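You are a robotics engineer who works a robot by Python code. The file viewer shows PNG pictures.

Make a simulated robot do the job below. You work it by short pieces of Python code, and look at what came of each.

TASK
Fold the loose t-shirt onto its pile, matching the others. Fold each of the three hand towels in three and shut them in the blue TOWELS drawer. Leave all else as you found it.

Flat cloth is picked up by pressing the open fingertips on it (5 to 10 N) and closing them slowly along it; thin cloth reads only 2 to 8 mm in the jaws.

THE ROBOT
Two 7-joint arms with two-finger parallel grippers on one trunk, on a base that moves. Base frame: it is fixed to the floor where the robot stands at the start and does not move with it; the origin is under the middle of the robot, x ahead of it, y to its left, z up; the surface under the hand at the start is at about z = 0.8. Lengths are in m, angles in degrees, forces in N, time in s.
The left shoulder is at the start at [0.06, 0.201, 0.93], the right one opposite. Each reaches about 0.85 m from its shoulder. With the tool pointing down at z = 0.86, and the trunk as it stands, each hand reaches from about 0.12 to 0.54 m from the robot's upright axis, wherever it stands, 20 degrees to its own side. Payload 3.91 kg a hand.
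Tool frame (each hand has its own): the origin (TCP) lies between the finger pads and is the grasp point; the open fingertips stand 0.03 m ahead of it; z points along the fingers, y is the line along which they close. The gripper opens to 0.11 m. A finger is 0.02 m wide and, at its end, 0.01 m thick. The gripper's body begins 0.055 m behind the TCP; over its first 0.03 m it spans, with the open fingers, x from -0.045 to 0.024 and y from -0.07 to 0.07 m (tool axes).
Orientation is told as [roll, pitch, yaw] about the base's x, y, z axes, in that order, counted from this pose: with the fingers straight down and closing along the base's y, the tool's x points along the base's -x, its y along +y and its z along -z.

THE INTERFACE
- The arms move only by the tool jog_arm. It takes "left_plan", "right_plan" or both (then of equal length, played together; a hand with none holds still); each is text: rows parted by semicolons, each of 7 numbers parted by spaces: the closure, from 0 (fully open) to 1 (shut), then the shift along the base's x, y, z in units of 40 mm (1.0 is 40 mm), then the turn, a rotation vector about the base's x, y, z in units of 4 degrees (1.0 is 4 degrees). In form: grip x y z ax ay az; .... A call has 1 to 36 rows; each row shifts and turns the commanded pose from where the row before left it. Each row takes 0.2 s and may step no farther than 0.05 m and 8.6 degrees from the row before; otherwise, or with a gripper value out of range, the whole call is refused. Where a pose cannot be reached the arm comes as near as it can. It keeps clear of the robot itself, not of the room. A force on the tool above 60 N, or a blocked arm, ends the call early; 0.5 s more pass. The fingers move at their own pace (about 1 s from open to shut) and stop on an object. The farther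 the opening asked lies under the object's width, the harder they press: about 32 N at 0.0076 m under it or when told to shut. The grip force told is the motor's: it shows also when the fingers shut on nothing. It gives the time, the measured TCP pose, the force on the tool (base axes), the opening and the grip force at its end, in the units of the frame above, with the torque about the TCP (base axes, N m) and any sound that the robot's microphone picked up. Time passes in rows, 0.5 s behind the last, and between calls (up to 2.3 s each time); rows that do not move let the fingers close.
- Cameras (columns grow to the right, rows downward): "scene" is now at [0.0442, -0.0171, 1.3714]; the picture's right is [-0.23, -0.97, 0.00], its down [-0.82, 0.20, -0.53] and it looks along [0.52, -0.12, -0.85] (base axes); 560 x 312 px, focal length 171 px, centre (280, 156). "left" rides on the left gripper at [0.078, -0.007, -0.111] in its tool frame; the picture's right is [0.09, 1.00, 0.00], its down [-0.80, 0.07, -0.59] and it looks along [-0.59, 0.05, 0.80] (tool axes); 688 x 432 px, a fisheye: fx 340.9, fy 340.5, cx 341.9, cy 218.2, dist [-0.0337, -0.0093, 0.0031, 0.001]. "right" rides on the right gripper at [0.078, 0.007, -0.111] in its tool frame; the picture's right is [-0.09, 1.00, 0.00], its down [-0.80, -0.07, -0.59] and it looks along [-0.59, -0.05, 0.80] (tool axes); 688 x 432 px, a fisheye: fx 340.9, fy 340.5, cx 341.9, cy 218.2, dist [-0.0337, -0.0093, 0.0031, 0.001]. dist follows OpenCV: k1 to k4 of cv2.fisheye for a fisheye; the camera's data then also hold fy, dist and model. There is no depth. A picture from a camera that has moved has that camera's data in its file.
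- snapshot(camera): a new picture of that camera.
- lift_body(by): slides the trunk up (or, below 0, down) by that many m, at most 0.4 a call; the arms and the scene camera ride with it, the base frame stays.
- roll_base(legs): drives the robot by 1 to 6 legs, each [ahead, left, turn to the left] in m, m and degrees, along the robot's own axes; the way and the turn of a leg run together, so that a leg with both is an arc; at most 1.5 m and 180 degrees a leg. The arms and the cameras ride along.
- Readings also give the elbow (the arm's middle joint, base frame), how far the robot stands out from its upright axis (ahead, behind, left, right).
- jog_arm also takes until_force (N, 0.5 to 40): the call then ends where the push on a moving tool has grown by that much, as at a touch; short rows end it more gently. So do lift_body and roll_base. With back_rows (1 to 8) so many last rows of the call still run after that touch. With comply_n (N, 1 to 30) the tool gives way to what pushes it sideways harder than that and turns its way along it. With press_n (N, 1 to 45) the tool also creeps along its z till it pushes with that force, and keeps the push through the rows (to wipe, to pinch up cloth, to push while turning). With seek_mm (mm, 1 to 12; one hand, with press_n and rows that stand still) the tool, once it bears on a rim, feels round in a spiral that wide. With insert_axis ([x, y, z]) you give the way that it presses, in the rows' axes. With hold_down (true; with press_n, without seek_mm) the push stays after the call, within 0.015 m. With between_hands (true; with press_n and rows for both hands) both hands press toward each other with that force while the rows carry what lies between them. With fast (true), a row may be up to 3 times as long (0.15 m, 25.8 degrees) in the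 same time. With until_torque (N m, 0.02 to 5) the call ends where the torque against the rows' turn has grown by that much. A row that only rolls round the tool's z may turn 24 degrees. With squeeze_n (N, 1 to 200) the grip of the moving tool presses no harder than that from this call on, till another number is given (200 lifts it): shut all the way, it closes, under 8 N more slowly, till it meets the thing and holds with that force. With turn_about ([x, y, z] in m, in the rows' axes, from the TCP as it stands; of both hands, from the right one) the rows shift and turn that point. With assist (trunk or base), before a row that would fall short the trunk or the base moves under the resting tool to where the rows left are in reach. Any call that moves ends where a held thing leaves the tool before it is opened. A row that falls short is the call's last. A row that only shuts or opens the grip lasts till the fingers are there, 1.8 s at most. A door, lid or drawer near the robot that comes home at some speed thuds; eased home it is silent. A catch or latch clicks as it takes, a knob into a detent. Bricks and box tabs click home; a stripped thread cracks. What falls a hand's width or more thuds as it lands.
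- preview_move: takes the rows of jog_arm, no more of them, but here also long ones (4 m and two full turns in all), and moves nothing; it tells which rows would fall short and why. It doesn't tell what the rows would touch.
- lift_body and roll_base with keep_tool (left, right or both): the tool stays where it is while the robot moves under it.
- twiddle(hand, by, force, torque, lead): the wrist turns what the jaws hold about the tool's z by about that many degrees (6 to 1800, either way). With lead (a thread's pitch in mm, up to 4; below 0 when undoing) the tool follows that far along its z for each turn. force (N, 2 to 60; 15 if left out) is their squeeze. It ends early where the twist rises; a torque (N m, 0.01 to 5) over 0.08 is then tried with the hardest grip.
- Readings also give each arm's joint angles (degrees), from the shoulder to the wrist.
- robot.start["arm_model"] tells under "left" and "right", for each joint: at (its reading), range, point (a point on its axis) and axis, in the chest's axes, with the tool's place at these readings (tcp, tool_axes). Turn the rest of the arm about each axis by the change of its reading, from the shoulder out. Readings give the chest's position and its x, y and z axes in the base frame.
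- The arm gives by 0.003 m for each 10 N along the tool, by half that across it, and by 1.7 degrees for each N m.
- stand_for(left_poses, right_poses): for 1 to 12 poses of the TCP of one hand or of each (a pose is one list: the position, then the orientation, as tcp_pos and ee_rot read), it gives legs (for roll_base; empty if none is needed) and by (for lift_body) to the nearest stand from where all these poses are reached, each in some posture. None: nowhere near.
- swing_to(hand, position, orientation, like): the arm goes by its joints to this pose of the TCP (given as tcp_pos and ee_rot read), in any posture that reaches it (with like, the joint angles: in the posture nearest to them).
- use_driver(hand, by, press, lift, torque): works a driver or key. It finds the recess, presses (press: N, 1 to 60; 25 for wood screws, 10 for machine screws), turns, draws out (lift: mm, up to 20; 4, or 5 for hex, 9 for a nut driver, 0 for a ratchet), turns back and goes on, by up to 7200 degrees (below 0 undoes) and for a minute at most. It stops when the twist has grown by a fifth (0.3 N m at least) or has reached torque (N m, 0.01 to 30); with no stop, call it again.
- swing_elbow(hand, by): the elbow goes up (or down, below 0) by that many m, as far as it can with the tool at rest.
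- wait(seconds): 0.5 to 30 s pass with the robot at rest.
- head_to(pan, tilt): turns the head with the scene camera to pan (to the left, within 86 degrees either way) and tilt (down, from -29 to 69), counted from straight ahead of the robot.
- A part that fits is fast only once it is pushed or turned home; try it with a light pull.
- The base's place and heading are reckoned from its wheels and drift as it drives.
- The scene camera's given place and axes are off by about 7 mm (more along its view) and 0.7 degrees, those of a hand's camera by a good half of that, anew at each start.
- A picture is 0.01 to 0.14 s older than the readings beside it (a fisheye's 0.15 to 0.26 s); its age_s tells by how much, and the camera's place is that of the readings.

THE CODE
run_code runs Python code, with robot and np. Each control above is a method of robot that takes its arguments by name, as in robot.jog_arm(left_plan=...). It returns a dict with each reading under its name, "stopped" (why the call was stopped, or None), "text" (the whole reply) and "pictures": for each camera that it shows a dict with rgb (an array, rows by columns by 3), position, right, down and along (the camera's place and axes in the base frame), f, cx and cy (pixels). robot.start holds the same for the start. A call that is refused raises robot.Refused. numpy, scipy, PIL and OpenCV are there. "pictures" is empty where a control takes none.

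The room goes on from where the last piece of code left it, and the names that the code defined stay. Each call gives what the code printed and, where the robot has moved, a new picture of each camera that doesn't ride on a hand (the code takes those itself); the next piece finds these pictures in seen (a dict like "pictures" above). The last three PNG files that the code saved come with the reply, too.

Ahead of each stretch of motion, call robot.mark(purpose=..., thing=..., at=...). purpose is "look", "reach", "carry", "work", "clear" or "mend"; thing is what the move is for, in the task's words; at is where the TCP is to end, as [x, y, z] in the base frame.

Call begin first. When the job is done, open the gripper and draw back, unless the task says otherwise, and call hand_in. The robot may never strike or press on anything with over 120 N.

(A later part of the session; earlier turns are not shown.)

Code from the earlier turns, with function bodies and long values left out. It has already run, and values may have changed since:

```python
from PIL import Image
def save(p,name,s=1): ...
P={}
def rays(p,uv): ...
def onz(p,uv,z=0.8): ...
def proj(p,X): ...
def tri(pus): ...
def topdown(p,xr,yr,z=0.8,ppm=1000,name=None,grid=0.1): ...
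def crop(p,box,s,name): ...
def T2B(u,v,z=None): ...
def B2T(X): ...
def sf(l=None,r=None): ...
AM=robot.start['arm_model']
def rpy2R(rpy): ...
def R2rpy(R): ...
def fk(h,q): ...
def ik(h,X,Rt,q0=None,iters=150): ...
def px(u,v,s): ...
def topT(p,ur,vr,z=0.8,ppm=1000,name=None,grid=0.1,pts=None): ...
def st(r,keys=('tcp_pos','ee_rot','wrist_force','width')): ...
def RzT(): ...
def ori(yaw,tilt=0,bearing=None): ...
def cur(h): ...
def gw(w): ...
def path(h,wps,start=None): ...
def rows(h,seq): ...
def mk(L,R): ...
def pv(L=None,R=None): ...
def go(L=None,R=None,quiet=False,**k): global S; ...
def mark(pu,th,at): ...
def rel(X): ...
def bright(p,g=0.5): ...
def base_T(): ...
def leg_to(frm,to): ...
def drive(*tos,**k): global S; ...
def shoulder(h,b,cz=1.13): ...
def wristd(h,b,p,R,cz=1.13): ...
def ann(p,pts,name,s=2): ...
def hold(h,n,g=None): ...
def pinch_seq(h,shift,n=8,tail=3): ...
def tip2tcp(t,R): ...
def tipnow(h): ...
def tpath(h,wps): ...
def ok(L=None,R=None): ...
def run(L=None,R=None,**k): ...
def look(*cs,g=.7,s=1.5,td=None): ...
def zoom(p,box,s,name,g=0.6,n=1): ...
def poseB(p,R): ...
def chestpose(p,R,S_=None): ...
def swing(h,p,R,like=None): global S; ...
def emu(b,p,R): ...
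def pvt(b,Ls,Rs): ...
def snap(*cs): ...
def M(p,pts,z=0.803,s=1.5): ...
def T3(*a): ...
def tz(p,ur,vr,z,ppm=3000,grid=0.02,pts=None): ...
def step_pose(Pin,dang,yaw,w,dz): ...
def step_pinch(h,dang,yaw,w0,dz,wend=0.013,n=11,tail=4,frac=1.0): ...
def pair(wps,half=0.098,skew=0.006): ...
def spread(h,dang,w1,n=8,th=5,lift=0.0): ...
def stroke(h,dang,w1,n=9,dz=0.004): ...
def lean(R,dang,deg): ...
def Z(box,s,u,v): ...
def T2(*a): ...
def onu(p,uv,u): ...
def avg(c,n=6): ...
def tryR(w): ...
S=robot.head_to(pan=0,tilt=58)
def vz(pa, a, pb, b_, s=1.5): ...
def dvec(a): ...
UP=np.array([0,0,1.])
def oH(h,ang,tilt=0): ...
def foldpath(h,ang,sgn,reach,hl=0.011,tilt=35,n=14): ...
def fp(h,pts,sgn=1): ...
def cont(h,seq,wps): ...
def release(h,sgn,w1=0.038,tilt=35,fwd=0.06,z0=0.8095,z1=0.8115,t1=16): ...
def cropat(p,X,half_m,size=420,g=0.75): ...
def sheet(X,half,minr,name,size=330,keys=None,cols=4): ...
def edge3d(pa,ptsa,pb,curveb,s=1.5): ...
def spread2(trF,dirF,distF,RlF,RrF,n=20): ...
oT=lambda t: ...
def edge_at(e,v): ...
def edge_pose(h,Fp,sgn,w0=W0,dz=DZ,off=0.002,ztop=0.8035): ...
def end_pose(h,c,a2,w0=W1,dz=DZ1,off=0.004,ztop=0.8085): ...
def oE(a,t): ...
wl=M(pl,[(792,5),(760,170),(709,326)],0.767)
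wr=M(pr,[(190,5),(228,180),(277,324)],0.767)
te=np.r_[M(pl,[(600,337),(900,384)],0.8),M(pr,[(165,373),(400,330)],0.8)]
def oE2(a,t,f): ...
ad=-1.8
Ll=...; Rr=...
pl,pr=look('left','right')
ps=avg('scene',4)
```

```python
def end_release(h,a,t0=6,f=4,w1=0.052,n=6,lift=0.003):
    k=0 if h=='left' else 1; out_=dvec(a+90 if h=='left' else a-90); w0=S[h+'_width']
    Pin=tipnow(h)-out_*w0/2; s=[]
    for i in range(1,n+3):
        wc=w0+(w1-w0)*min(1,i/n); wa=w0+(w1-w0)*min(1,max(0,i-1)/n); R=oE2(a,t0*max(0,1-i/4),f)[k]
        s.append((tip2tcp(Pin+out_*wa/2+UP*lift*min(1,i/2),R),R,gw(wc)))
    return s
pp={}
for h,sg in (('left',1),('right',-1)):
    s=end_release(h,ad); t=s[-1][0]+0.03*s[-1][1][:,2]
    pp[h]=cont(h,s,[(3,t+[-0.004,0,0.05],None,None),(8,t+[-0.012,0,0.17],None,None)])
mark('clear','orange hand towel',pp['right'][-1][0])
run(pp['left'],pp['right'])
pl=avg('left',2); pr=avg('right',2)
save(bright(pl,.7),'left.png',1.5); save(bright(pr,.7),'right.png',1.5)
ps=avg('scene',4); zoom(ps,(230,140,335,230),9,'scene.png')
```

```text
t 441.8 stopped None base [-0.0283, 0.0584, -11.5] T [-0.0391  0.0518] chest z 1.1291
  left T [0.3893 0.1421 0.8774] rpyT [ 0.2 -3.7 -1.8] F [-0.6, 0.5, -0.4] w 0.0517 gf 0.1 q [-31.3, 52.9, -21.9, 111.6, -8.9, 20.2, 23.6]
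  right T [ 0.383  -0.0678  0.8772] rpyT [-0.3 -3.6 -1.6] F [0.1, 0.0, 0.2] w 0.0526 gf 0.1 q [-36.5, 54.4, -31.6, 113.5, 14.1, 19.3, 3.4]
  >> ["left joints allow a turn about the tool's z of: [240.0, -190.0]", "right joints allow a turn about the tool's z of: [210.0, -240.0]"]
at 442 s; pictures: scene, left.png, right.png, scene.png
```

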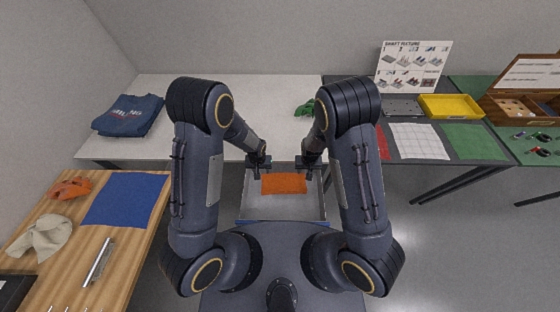

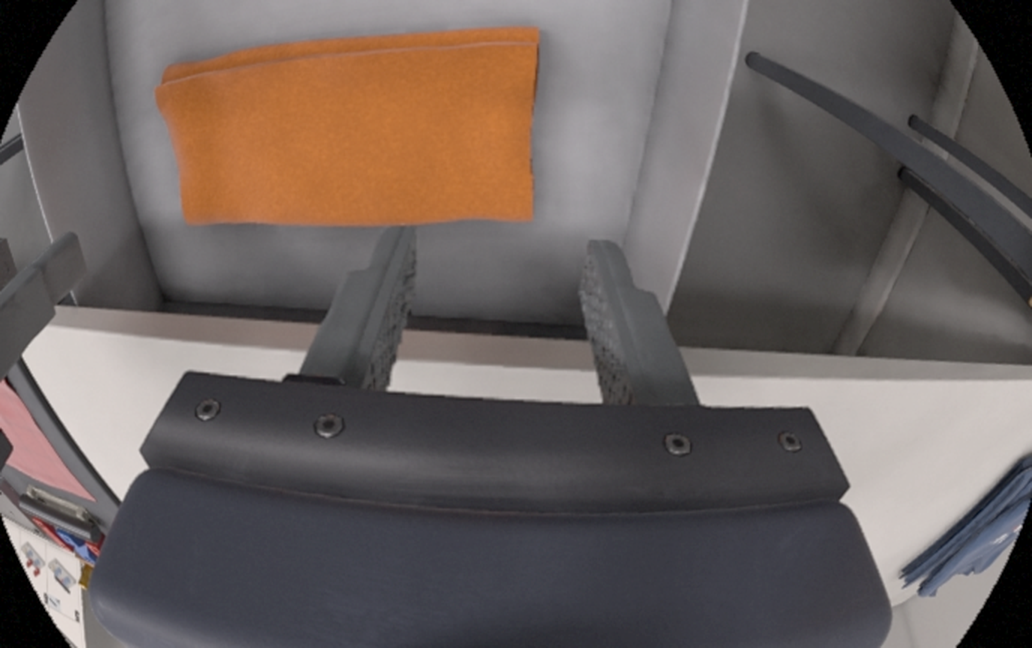

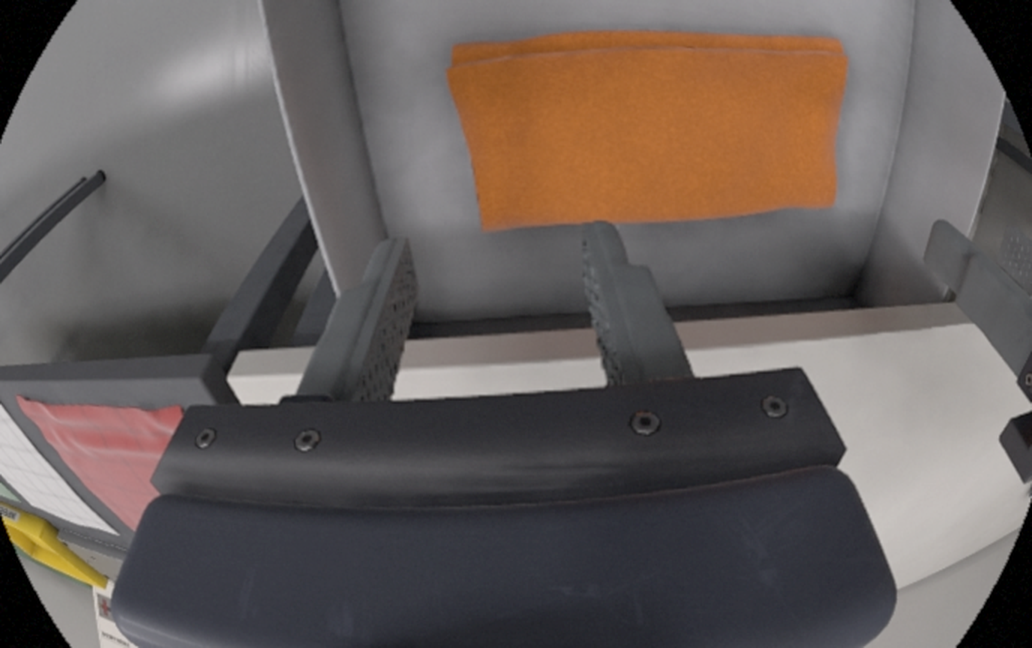

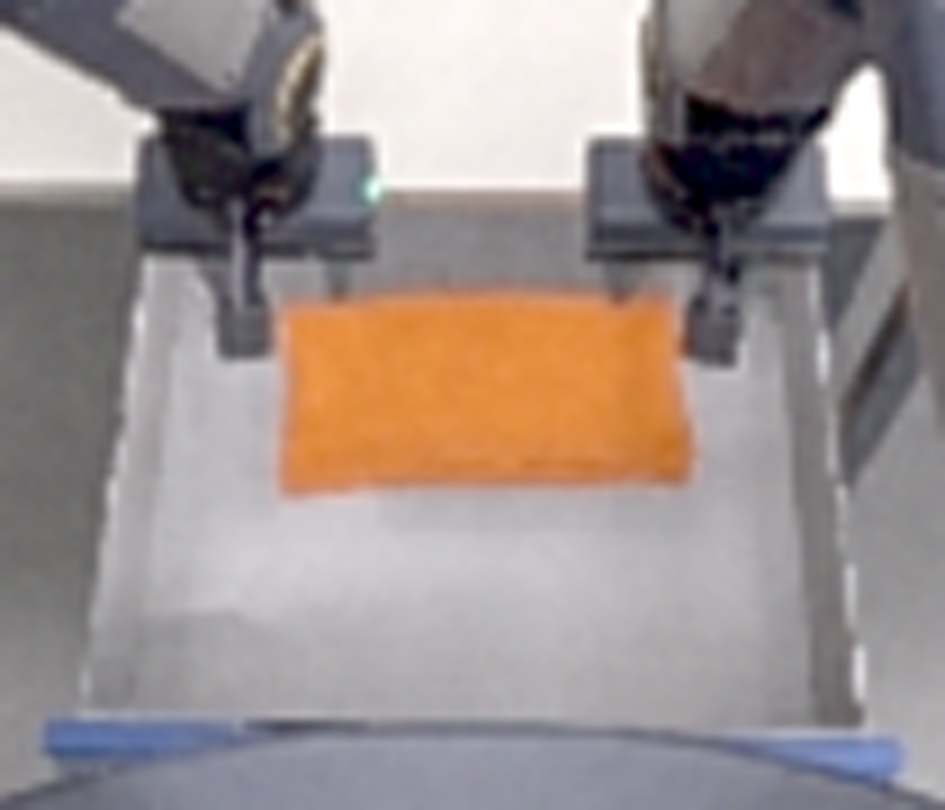

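```python
print('orange in drawer',M(pl,[(539,29),(533,219)],0.676),M(pr,[(452,45),(483,230)],0.676))
l0,r0=P['lO0'],P['rO0']
print(T3((l0,(733,328),1.5),(r0,(293,348),1.5)),T3((l0,(699,370),1.5),(r0,(298,322),1.5)))
zoom(r0,(60,60,220,250),5.5,'a.png',g=0.6); zoom(l0,(440,200,560,280),8,'b.png',g=0.6)
o=cropat(P['rightB'],(0.80,-0.04,0.82),0.09,size=700,g=0.6); o2=cropat(P['left4'],(0.80,-0.06,0.82),0.11,size=700,g=0.6); Image.fromarray(np.hstack([o[0],o2[0]])).save('c.png')
```

```text
orange in drawer [[0.3363 0.1581 0.676 ]
 [0.4658 0.1637 0.676 ]] [[ 0.3376 -0.0937  0.676 ]
 [ 0.4676 -0.0937  0.676 ]]
(array([ 0.8009, -0.0324,  0.8099]), array([0.0004, 0.0004])) (array([ 0.7789, -0.067 ,  0.8231]), array([0.0009, 0.0009]))
at 442 s; pictures: a.png, b.png, c.png
```

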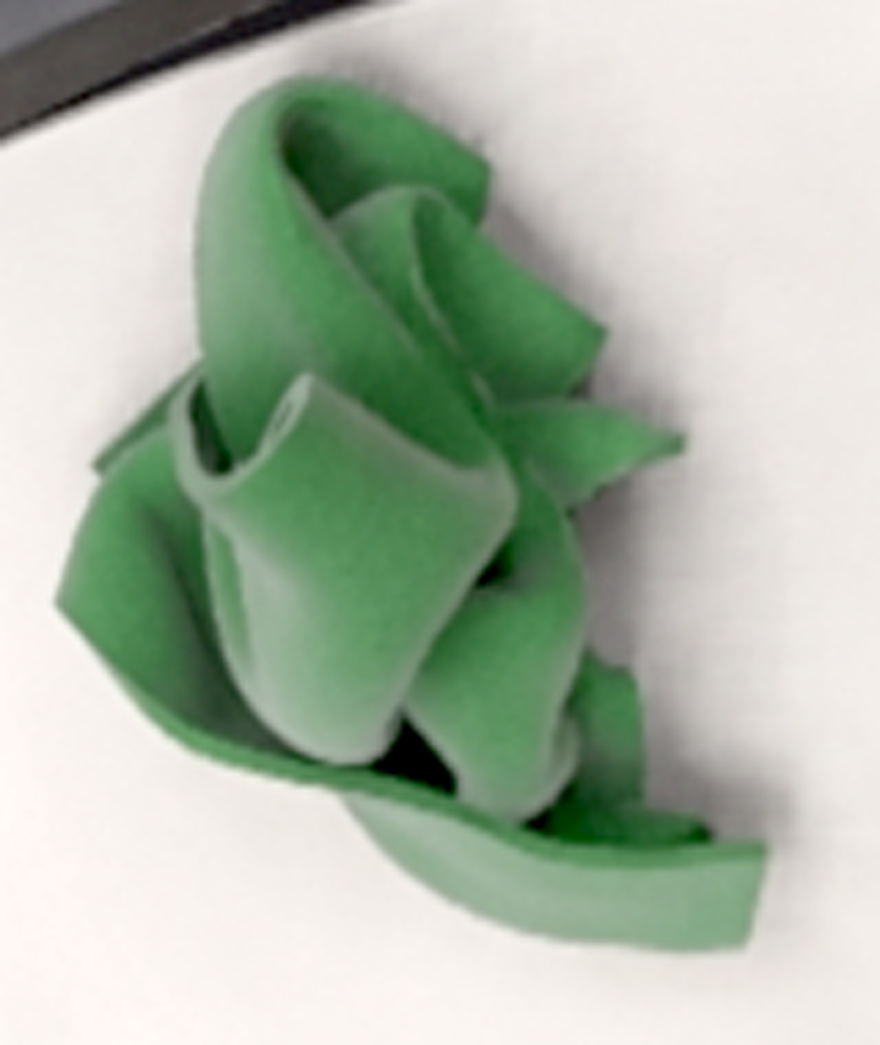

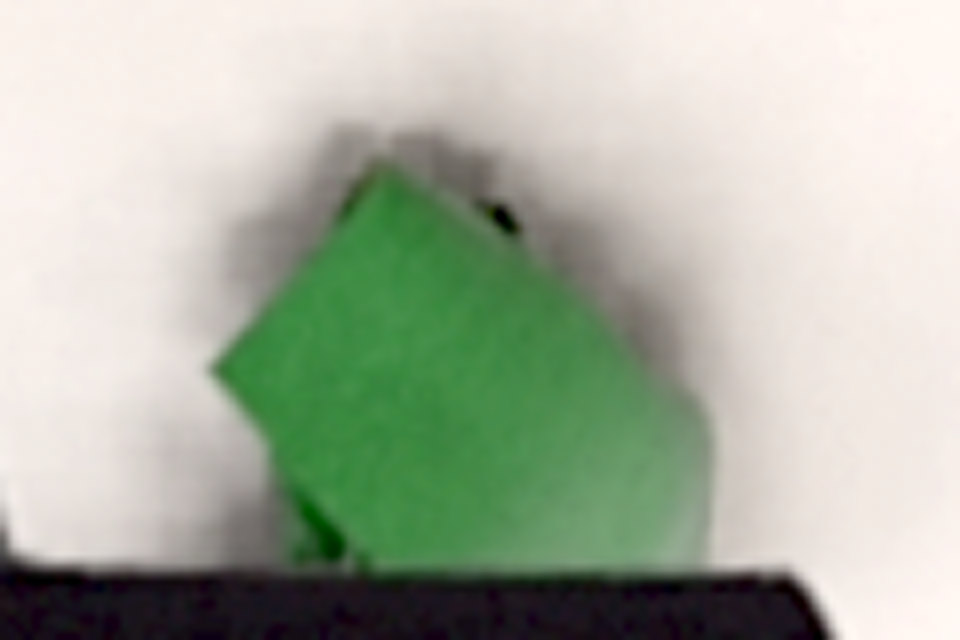

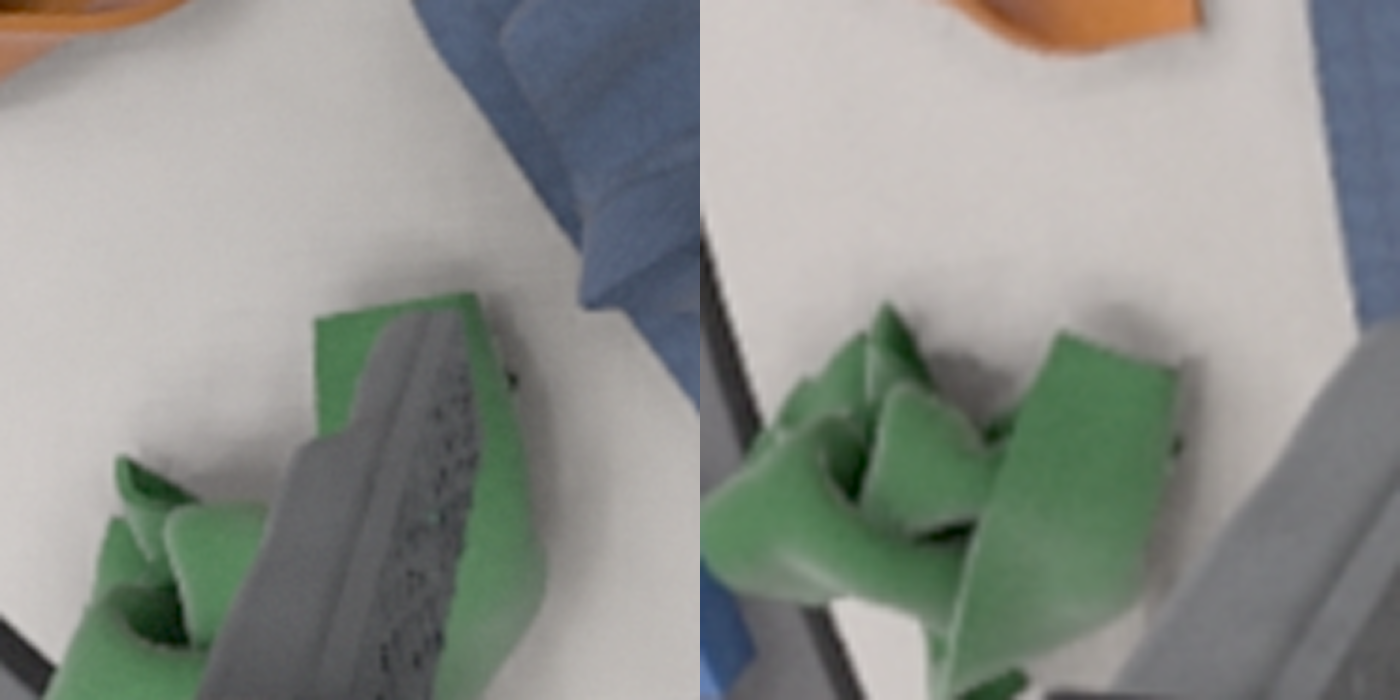

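```python
b=base_T(); goal=np.array([0.18,0.045,0]); off=np.r_[b[:2]-goal[:2],0]
Ag=np.array([0.779,-0.067,0.823]); Rs=ori(103,48,13)
preR=Ag+dvec(13)*0.012-0.085*Rs[:,2]
Rr=tpath('right',[(16,preR+off,Rs,gw(0.045))])
Ll=tpath('left',[(16,np.array([0.74,0.15,0.95])+off,ori(-80,40,-80),gw(0.045))])
mark('reach','green hand towel',preR)
run(Ll,Rr,quiet=True)
drive(tuple(goal))
pl=avg('left',2); pr=avg('right',2)
save(bright(pl,.6),'left.png',1.5); save(bright(pr,.6),'right.png',1.5)
```

```text
t 448.2 stopped None base [0.1938, 0.0054, -11.8] T [0.189  0.0431] chest z 1.1298
  left T [0.7394 0.1654 0.9718] rpyT [  0.1 -40.1 -80. ] F [-0.6, -0.4, -1.7] w 0.0455 gf 0.0 q [34.5, 54.7, 44.5, 88.2, -21.8, 43.2, -71.6]
  right T [ 0.7095 -0.087   0.8995] rpyT [-47.8  -0.2 102.8] F [-0.2, 0.0, 0.7] w 0.0464 gf 0.1 q [-46.2, 73.9, -54.4, 119.2, -25.2, -47.0, -43.8]
at 448 s; pictures: scene, left.png, right.png
```

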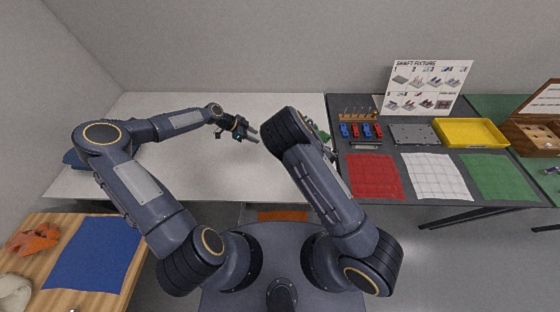

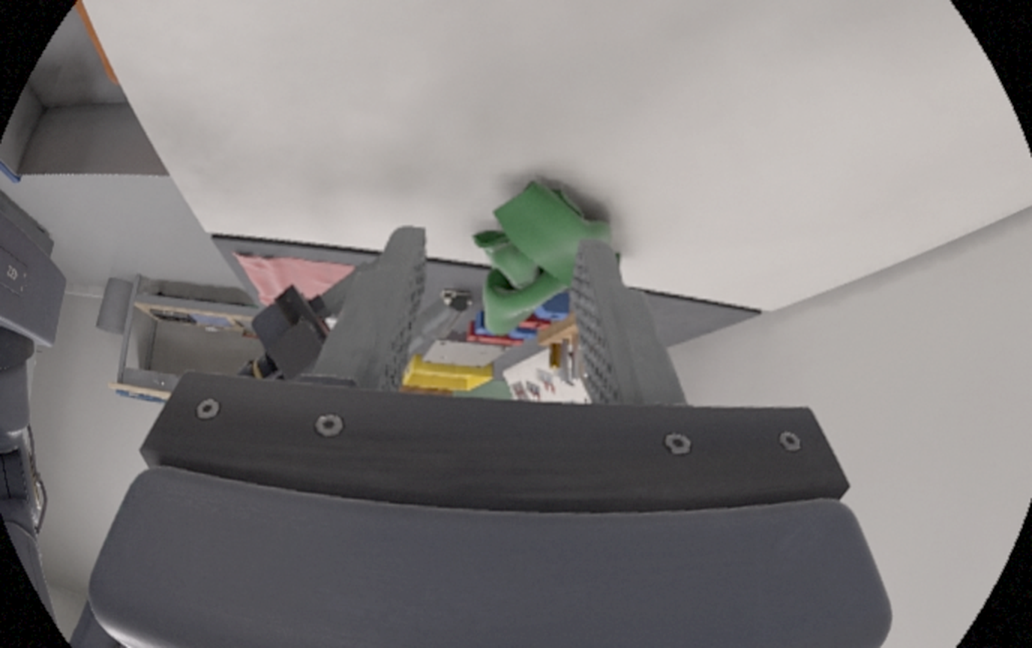

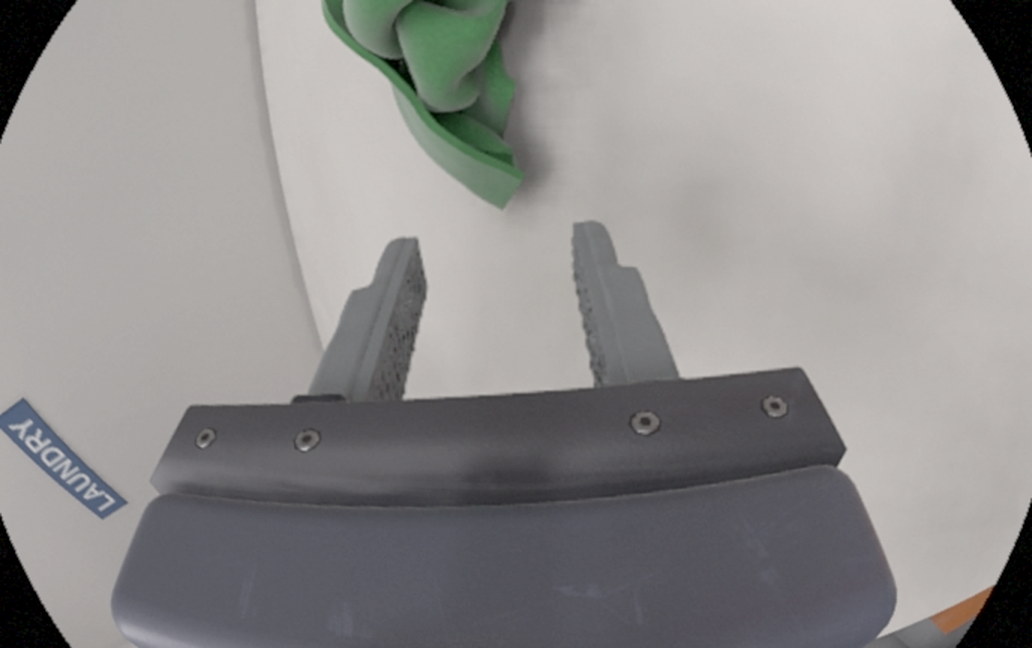

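```python
Ag,res=T3((pl,(494,213),1.5),(pr,(522,177),1.5)); print('A',Ag,res)
print('fold tip',T3((pl,(535,181),1.5),(pr,(504,209),1.5)))
for o in edge3d(pl,[(503,230),(515,247),(535,263),(550,275)],pr,[(522,177),(480,155),(440,128),(410,95),(385,65),(340,35)]): print(o)
print('under',M(pr,[(512,155),(513,82)],0.805),M(pr,[(512,155),(513,82)],0.815))
zoom(pl,(300,105,420,230),7,'left.png',g=0.6); zoom(pr,(210,0,370,150),6,'right.png',g=0.6)
```

```text
A [ 0.7787 -0.0712  0.824 ] [0.0003 0.0003]
fold tip (array([ 0.8028, -0.0356,  0.8095]), array([0.0014, 0.0014]))
(array([ 0.7881, -0.0784,  0.8341]), array([0.0002, 0.0002]))
(array([ 0.8012, -0.0876,  0.8439]), array([0., 0.]))
(array([ 0.8226, -0.1009,  0.8502]), array([0., 0.]))
(array([ 0.8409, -0.1151,  0.8541]), array([0.0001, 0.0001]))
under [[ 0.8061 -0.0656  0.805 ]
 [ 0.8088 -0.1046  0.805 ]] [[ 0.7958 -0.0728  0.815 ]
 [ 0.7983 -0.1094  0.815 ]]
at 448 s; pictures: left.png, right.png
```

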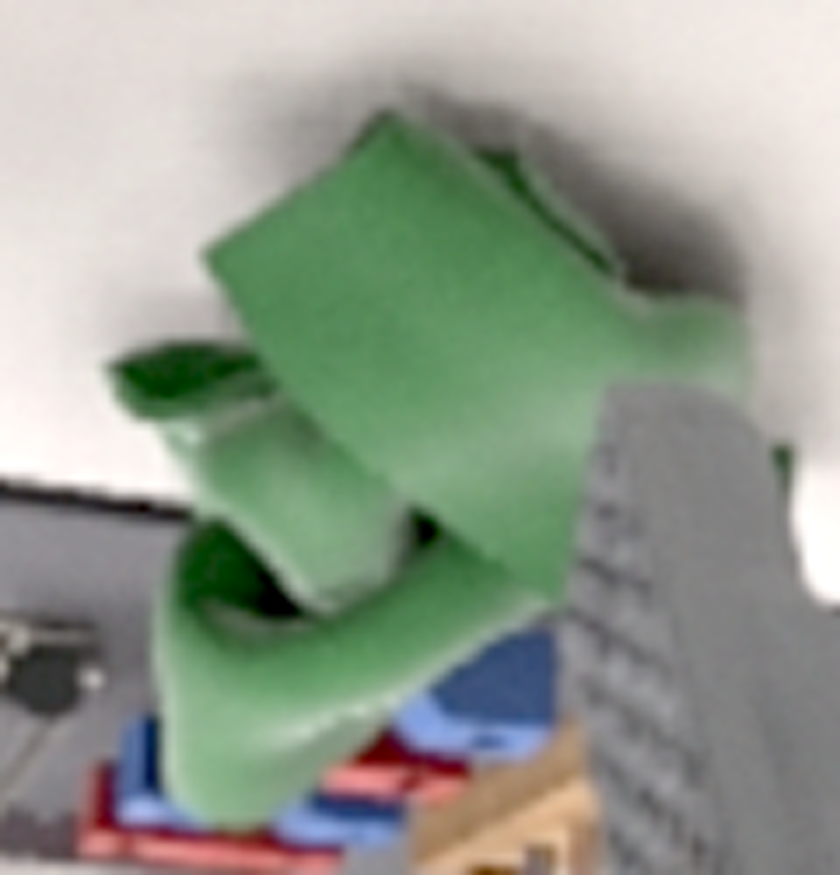

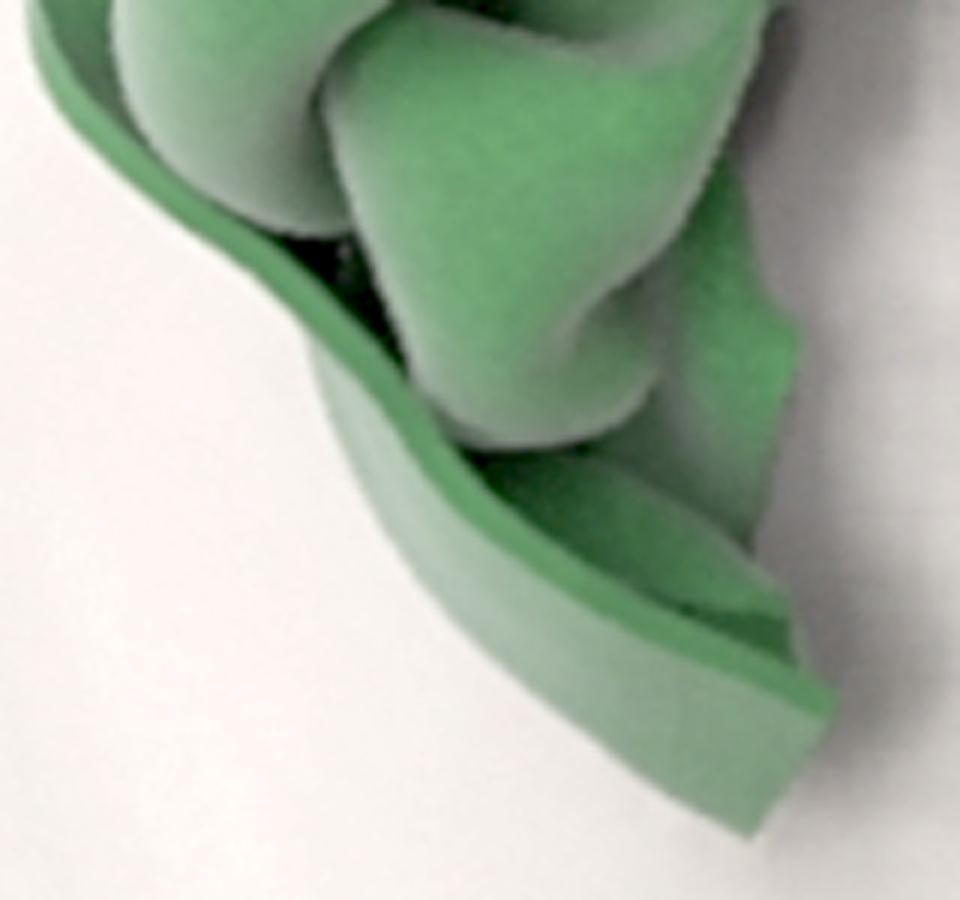

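```python
def frame(z,yhint):
    z=np.array(z,float); z/=np.linalg.norm(z); y=np.array(yhint,float); y-=z*(y@z); y/=np.linalg.norm(y)
    return np.c_[np.cross(y,z),y,z]
R0g=ori(140,50,50); nrm=np.array([-0.31,0.53,0.79]); y0=R0g[:,1]; nrm*=np.sign(nrm@y0)
Rs=frame(R0g[:,2],y0+nrm); print(np.degrees(np.arccos(Rs[:,1]@y0)),Rs)
tg=np.array([0.7935,-0.062,0.8235])
Rr=tpath('right',[(7,tg-0.04*Rs[:,2],Rs,gw(0.034)),(11,tg,None,None)])
mark('reach','green hand towel',Rr[-1][0])
run(None,Rr)
pl,pr=look('left','right',g=0.6)
```

```text
18.39923011722564 [[ 0.8573 -0.1503  0.4924]
 [-0.4545 -0.6701  0.5868]
 [ 0.2418 -0.7269 -0.6428]]
t 450.7 stopped None base [0.1937, 0.0054, -11.8] T [0.1889 0.0431] chest z 1.1308
  left T [0.739  0.1655 0.972 ] rpyT [  0.1 -40.1 -80. ] F [-0.8, -0.8, -1.2] w 0.0455 gf 0.0 q [34.5, 54.7, 44.5, 88.3, -21.9, 43.0, -71.7]
  right T [ 0.7786 -0.0796  0.8426] rpyT [-48.7  13.8 152.2] F [0.1, 0.0, 0.7] w 0.0355 gf 0.0 q [-26.8, 87.0, -60.9, 90.0, -54.8, -70.6, -62.7]
  >> ["right joints allow a turn about the tool's z of: [250.0, -130.0]"]
at 451 s; pictures: scene, left.png, right.png
```

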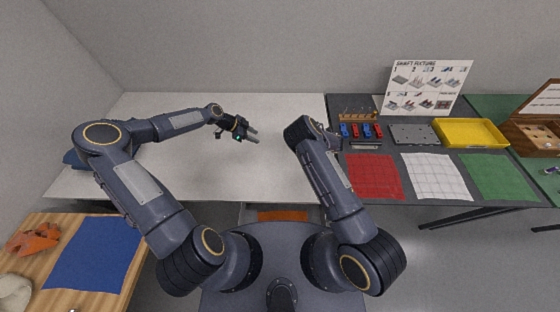

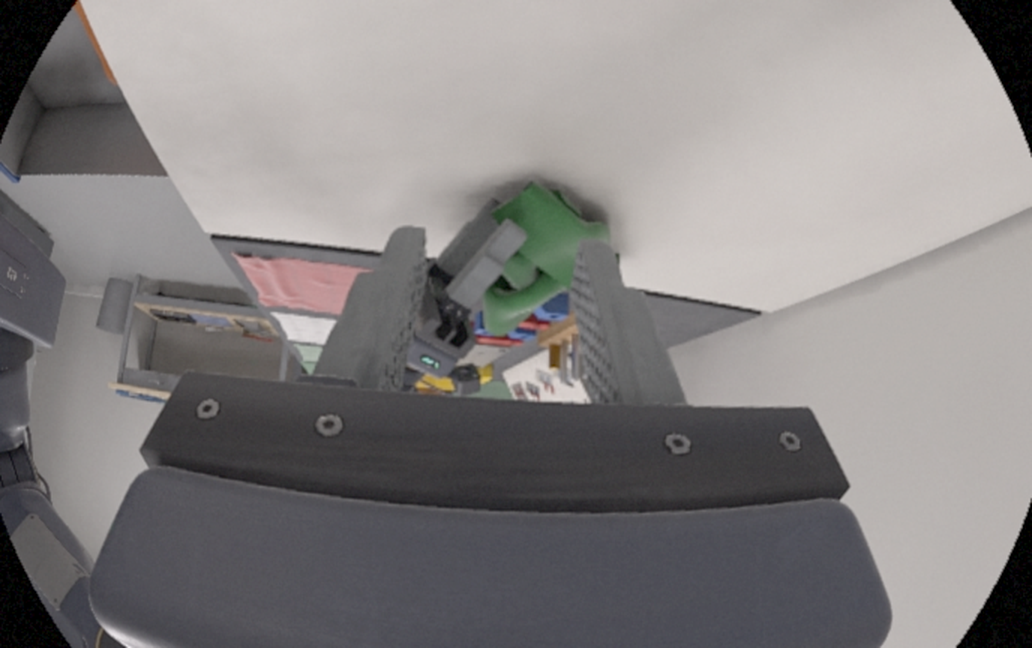

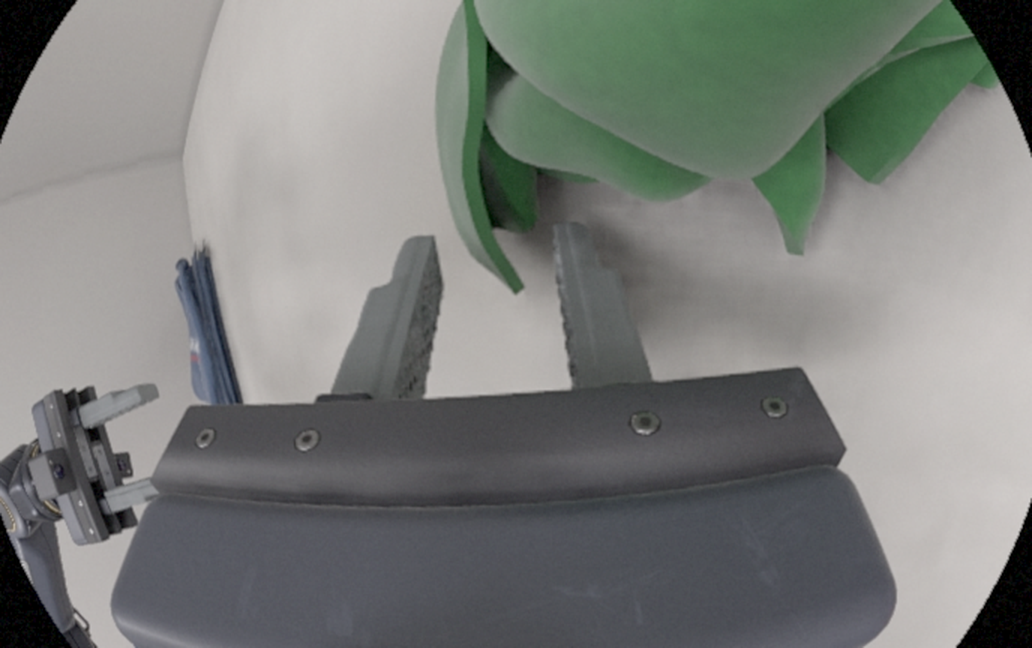

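```python
def oX(h,a,fwd,inw):
    """hand across the fold line (closing along a), fingers tilted inward by inw, then forward by fwd"""
    y=a+(-90 if h=='left' else 90)
    return ori(0,fwd,a)@ori(0).T@ori(y,inw,y)
t1=tipnow('right')+0.003*Rs[:,2]
Rr=tpath('right',[(1,t1,None,gw(0.026)),(4,t1,None,1.0),(7,t1,None,1.0),(9,t1+[-0.005,0,0.025],None,1.0),(16,(0.76,-0.05,1.02),oX('right',0,22,40),1.0),(27,(0.73,-0.02,1.315),oX('right',0,22,42),1.0)])
Ll=tpath('left',[(9,None,None,None),(27,(0.66,0.25,1.06),ori(-80,62,-80),gw(0.045))])
mark('work','green hand towel',Rr[-1][0])
run(Ll,Rr)
pl,pr,ps=look('left','right','scene',g=0.6)
```

```text
Traceback (most recent call last):
  File "code161", line 9, in <module>
    run(Ll,Rr)
    ~~~^^^^^^^
  File "code21", line 7, in run
    ok(L,R); return go(L,R,**k)
                    ~~^^^^^^^^^
  File "code10", line 41, in go
    S=robot.jog_arm(**mk(L,R),**k)
Refused: row 10 steps farther than a row can; nothing moved
at 451 s; pictures: scene
```

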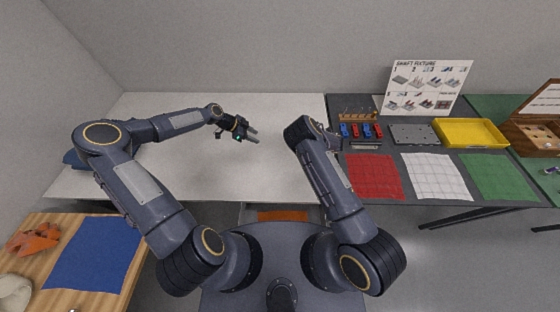

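```python
Rr=tpath('right',[(1,t1,None,gw(0.026)),(4,t1,None,1.0),(7,t1,None,1.0),(9,t1+[-0.005,0,0.025],None,1.0),(27,(0.73,-0.02,1.315),oX('right',0,22,42),1.0)])
run(Ll,Rr)
pl,pr,ps=look('left','right','scene',g=0.6)
```

```text
t 457.0 stopped None base [0.1936, 0.0054, -11.8] T [0.1888 0.0431] chest z 1.13
  left T [0.6561 0.276  1.0741] rpyT [  0.3 -62.2 -80.4] F [-0.9, -1.0, -1.9] w 0.0455 gf 0.0 q [71.1, 50.0, 70.1, 96.9, -4.3, 58.8, -91.1]
  right T [ 0.7214 -0.0399  1.3355] rpyT [-28.2 -38.3 108.4] F [0.0, -0.2, -0.4] w 0.0027 gf 27.9 q [-55.8, 44.6, -90.6, 66.4, -105.4, -97.1, 66.1]
  >> ["left joints allow a turn about the tool's z of: [130.0, -300.0]", "right joints allow a turn about the tool's z of: [100.0, -250.0]"]
at 457 s; pictures: scene, left.png, right.png, scene.png
```

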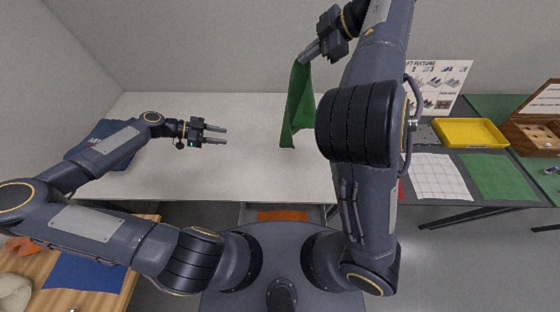

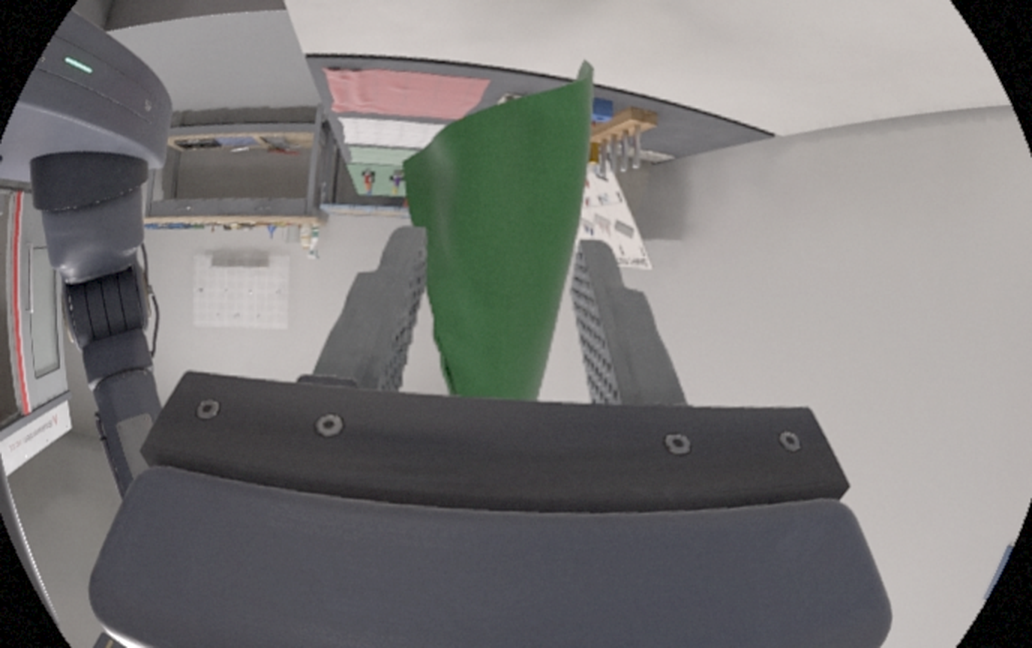

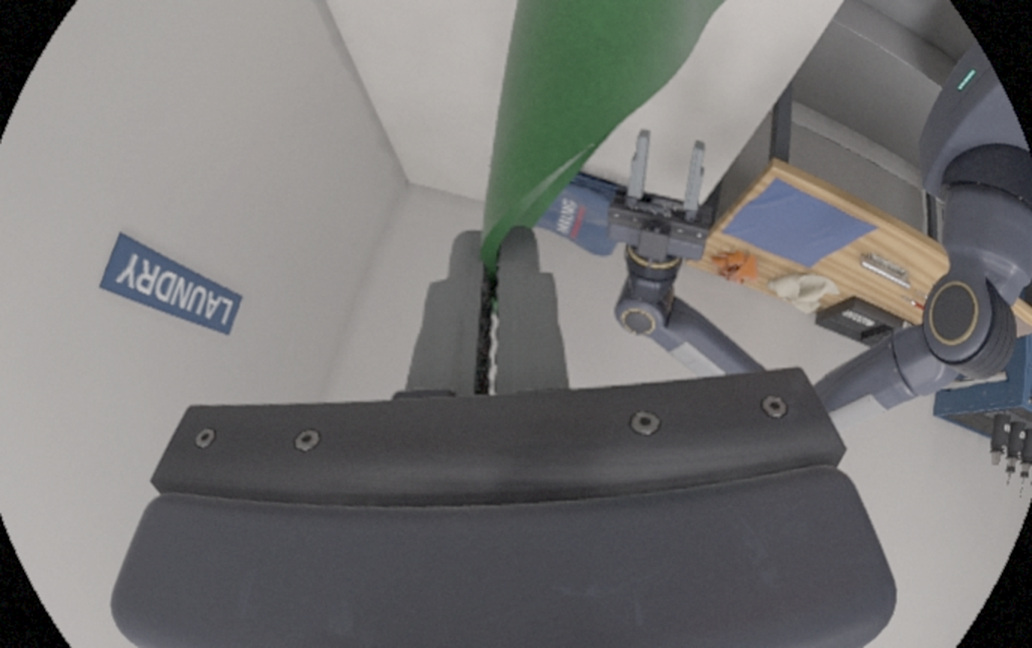

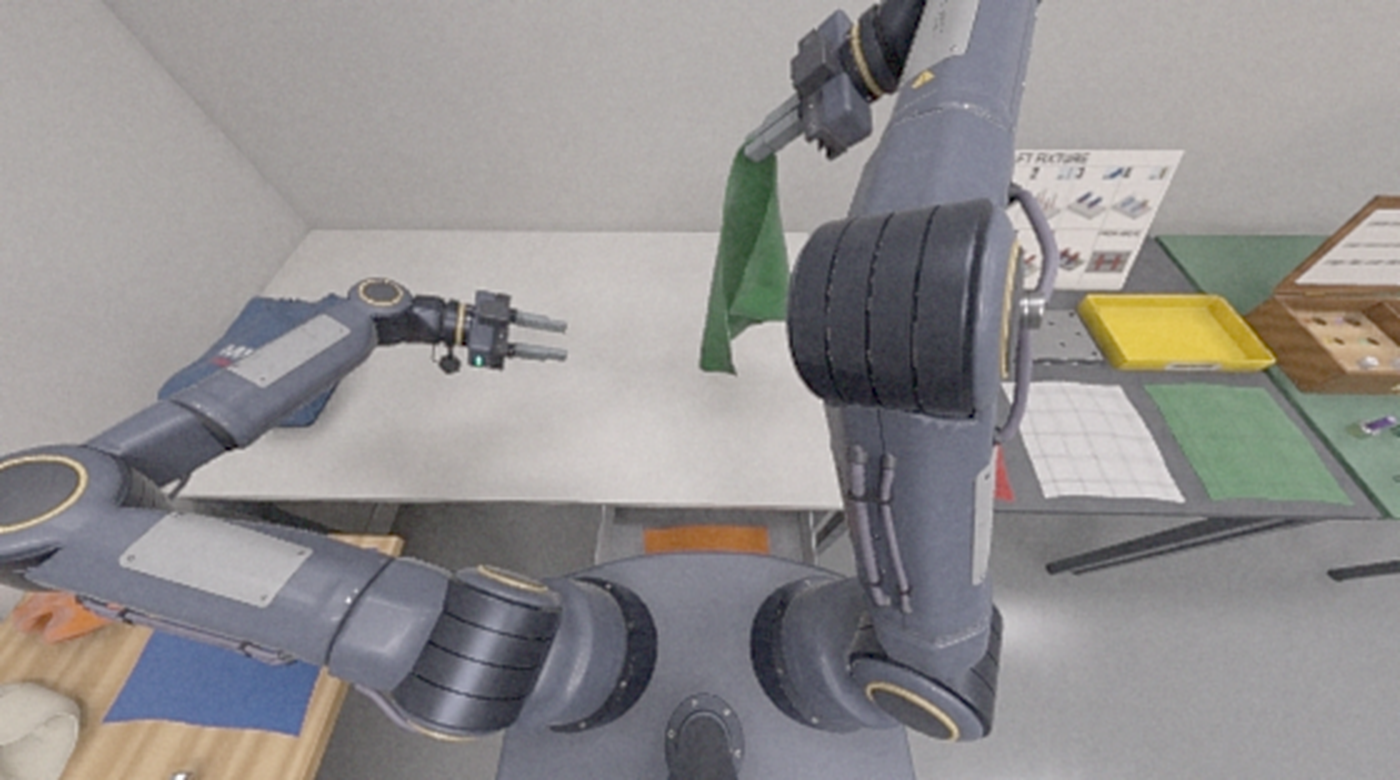

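```python
pl=avg('left',4); pr=avg('right',4); ps=avg('scene',10)
zoom(ps,(265,50,330,160),10,'scene.png',g=0.6); zoom(pl,(250,30,420,270),4.5,'left.png',g=0.5); zoom(pr,(300,0,500,200),5,'right.png',g=0.55)
print(tipnow('right'))
```

```text
[ 0.7296 -0.0199  1.3148]
at 461 s; pictures: scene.png, left.png, right.png
```

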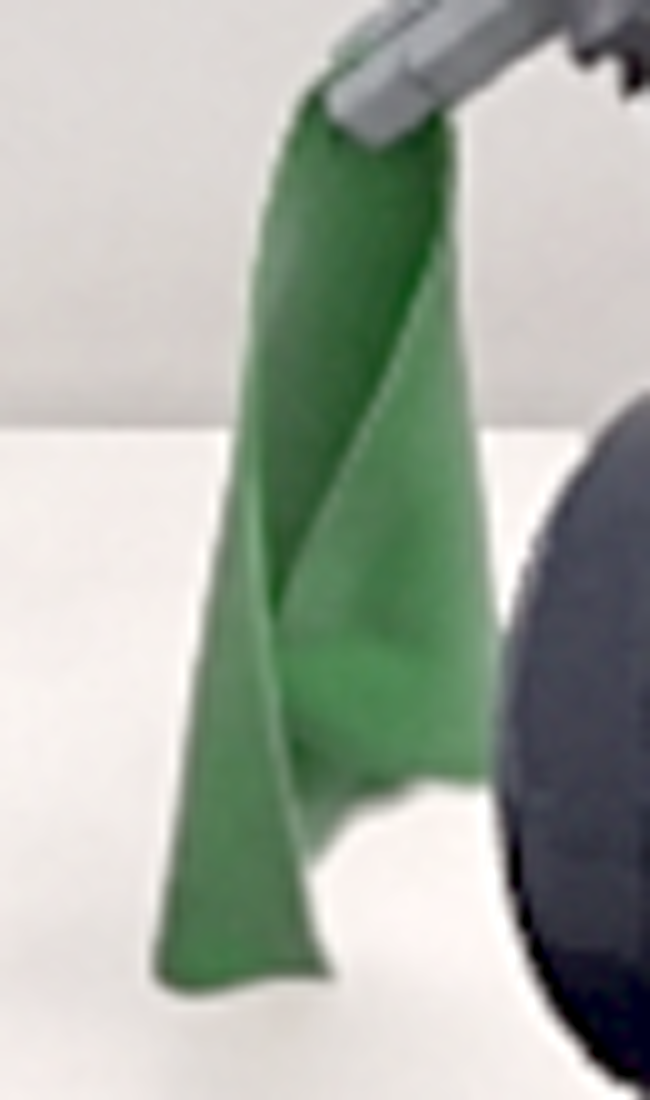

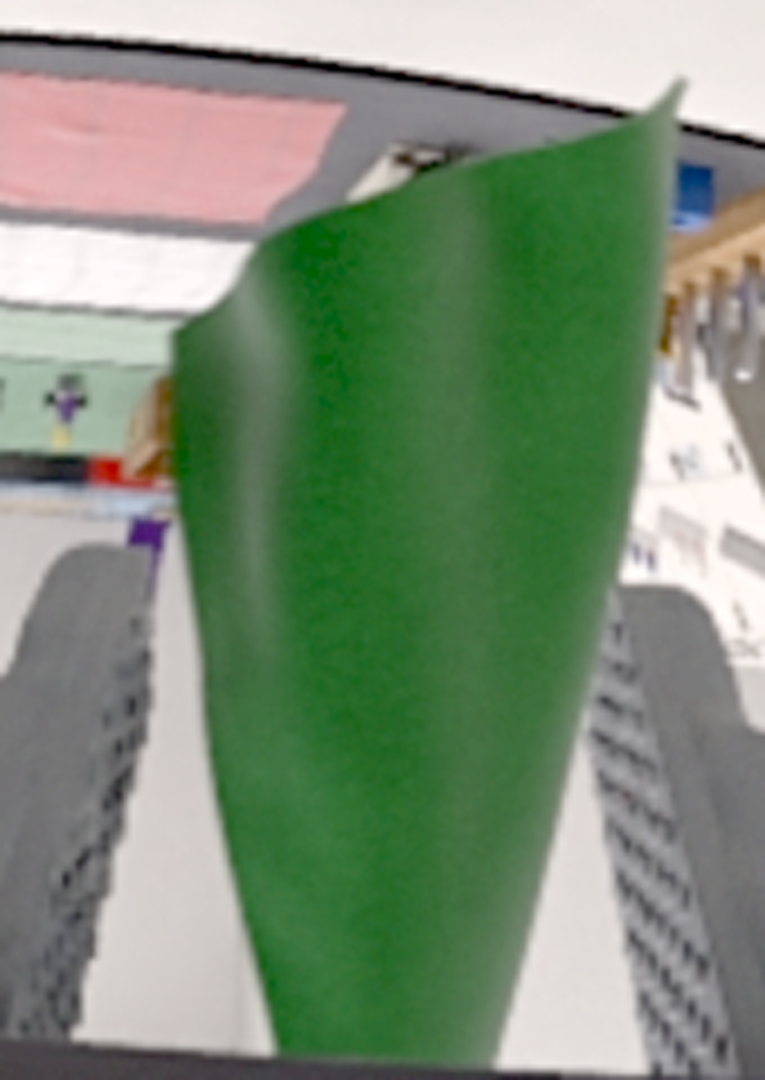

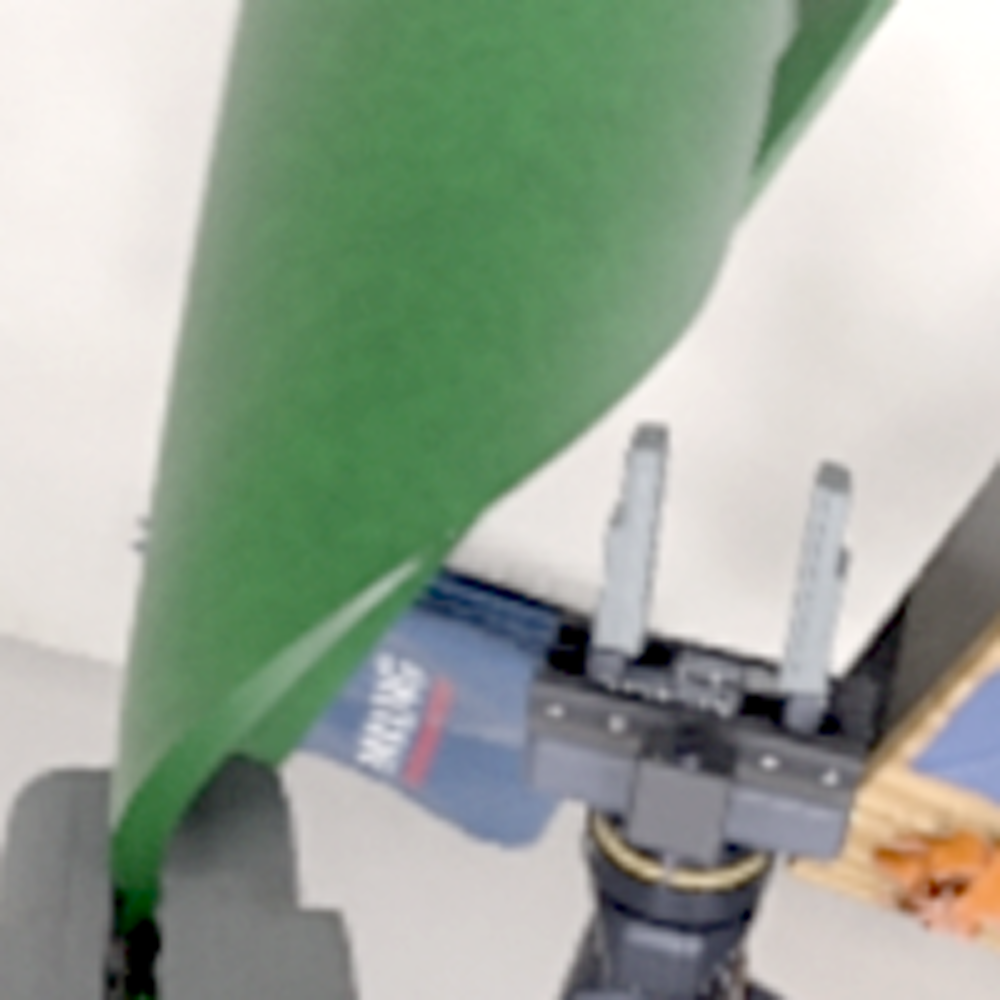

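```python
def qfor(h,t,R,q0):
    X,Rc=chestpose(tip2tcp(t,R),R); q,e=ik(h,X,Rc,q0); return np.round(q,1),round(e,4)
for yaw in (30,0,-30,-60,-90):
    R=ori(yaw,22,0); print(yaw,qfor('right',(0.72,-0.02,1.315),R,[-47,30,-20,55,-18,80,-63+(90-yaw)]))
print(np.array(AM['right']['range']))
print('D',T3((pl,(405,162),1.5),(ps,(265+33.5,50+98),1)), 'low',T3((pl,(586,62),1.5),(ps,(265+31,50+86),1)))
dr=B2T(rays(ps,px(265+27.5,50+64,1))[0]); o=B2T(ps['position']); tp=tipnow('right')
for z in (1.06,1.08,1.10): X=o+dr*(z-o[2])/dr[2]; print(X,np.linalg.norm(X-tp))
```

```text
30 (array([-45.9,  29.5, -20.1,  55.5, -17.5,  85.8,  -5.7]), np.float64(0.0))
0 (array([-45.9,  29.5, -20.1,  55.5, -17.5,  85.8,  24.3]), np.float64(0.0))
-30 (array([-45.9,  29.5, -20.1,  55.5, -17.5,  85.8,  54.3]), np.float64(0.0))
-60 (array([-45.9,  29.5, -20.1,  55.5, -17.5,  85.8,  84.3]), np.float64(0.0))
-90 (array([-45.9,  29.5, -20.1,  55.5, -17.5,  85.8, 114.3]), np.float64(0.0))
[[-129.  129.]
 [ -84.  118.]
 [-147.  147.]
 [   2.  152.]
 [-164.  164.]
 [-115.  115.]
 [-172.  172.]]
D (array([ 0.6292, -0.0375,  0.9872]), array([0.005, 0.005])) low (array([ 0.7905, -0.0472,  0.864 ]), array([0.005, 0.005]))
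[ 0.7571 -0.0149  1.06  ] 0.2562842304036516
[ 0.7366 -0.0126  1.08  ] 0.23496988114926876
[ 0.7161 -0.0103  1.1   ] 0.21538711672671604
at 461 s; pictures: none, as the robot has not moved
```

```python
R=ori(-90,22,0); q,_=qfor('right',(0.72,-0.03,1.32),R,[-46,29,-20,55,-18,86,114])
mark('work','green hand towel',tip2tcp((0.72,-0.03,1.32),R))
swing('right',tip2tcp((0.72,-0.03,1.32),R),R,like=q)
pl=avg('left',3); pr=avg('right',3); ps=avg('scene',8)
save(bright(pl,.55),'left.png',1.5); save(bright(pr,.55),'right.png',1.5); zoom(ps,(255,45,345,165),9,'scene.png',g=0.6)
```

```text
Traceback (most recent call last):
  File "code165", line 3, in <module>
    swing('right',tip2tcp((0.72,-0.03,1.32),R),R,like=q)
    ~~~~~^^^^^^^^^^^^^^^^^^^^^^^^^^^^^^^^^^^^^^^^^^^^^^^
  File "code24", line 9, in swing
    S=robot.swing_to(hand=h,position=a,orientation=b,**kw); st(S)
Refused: it found no way there; nothing moved
at 461 s; pictures: scene
```

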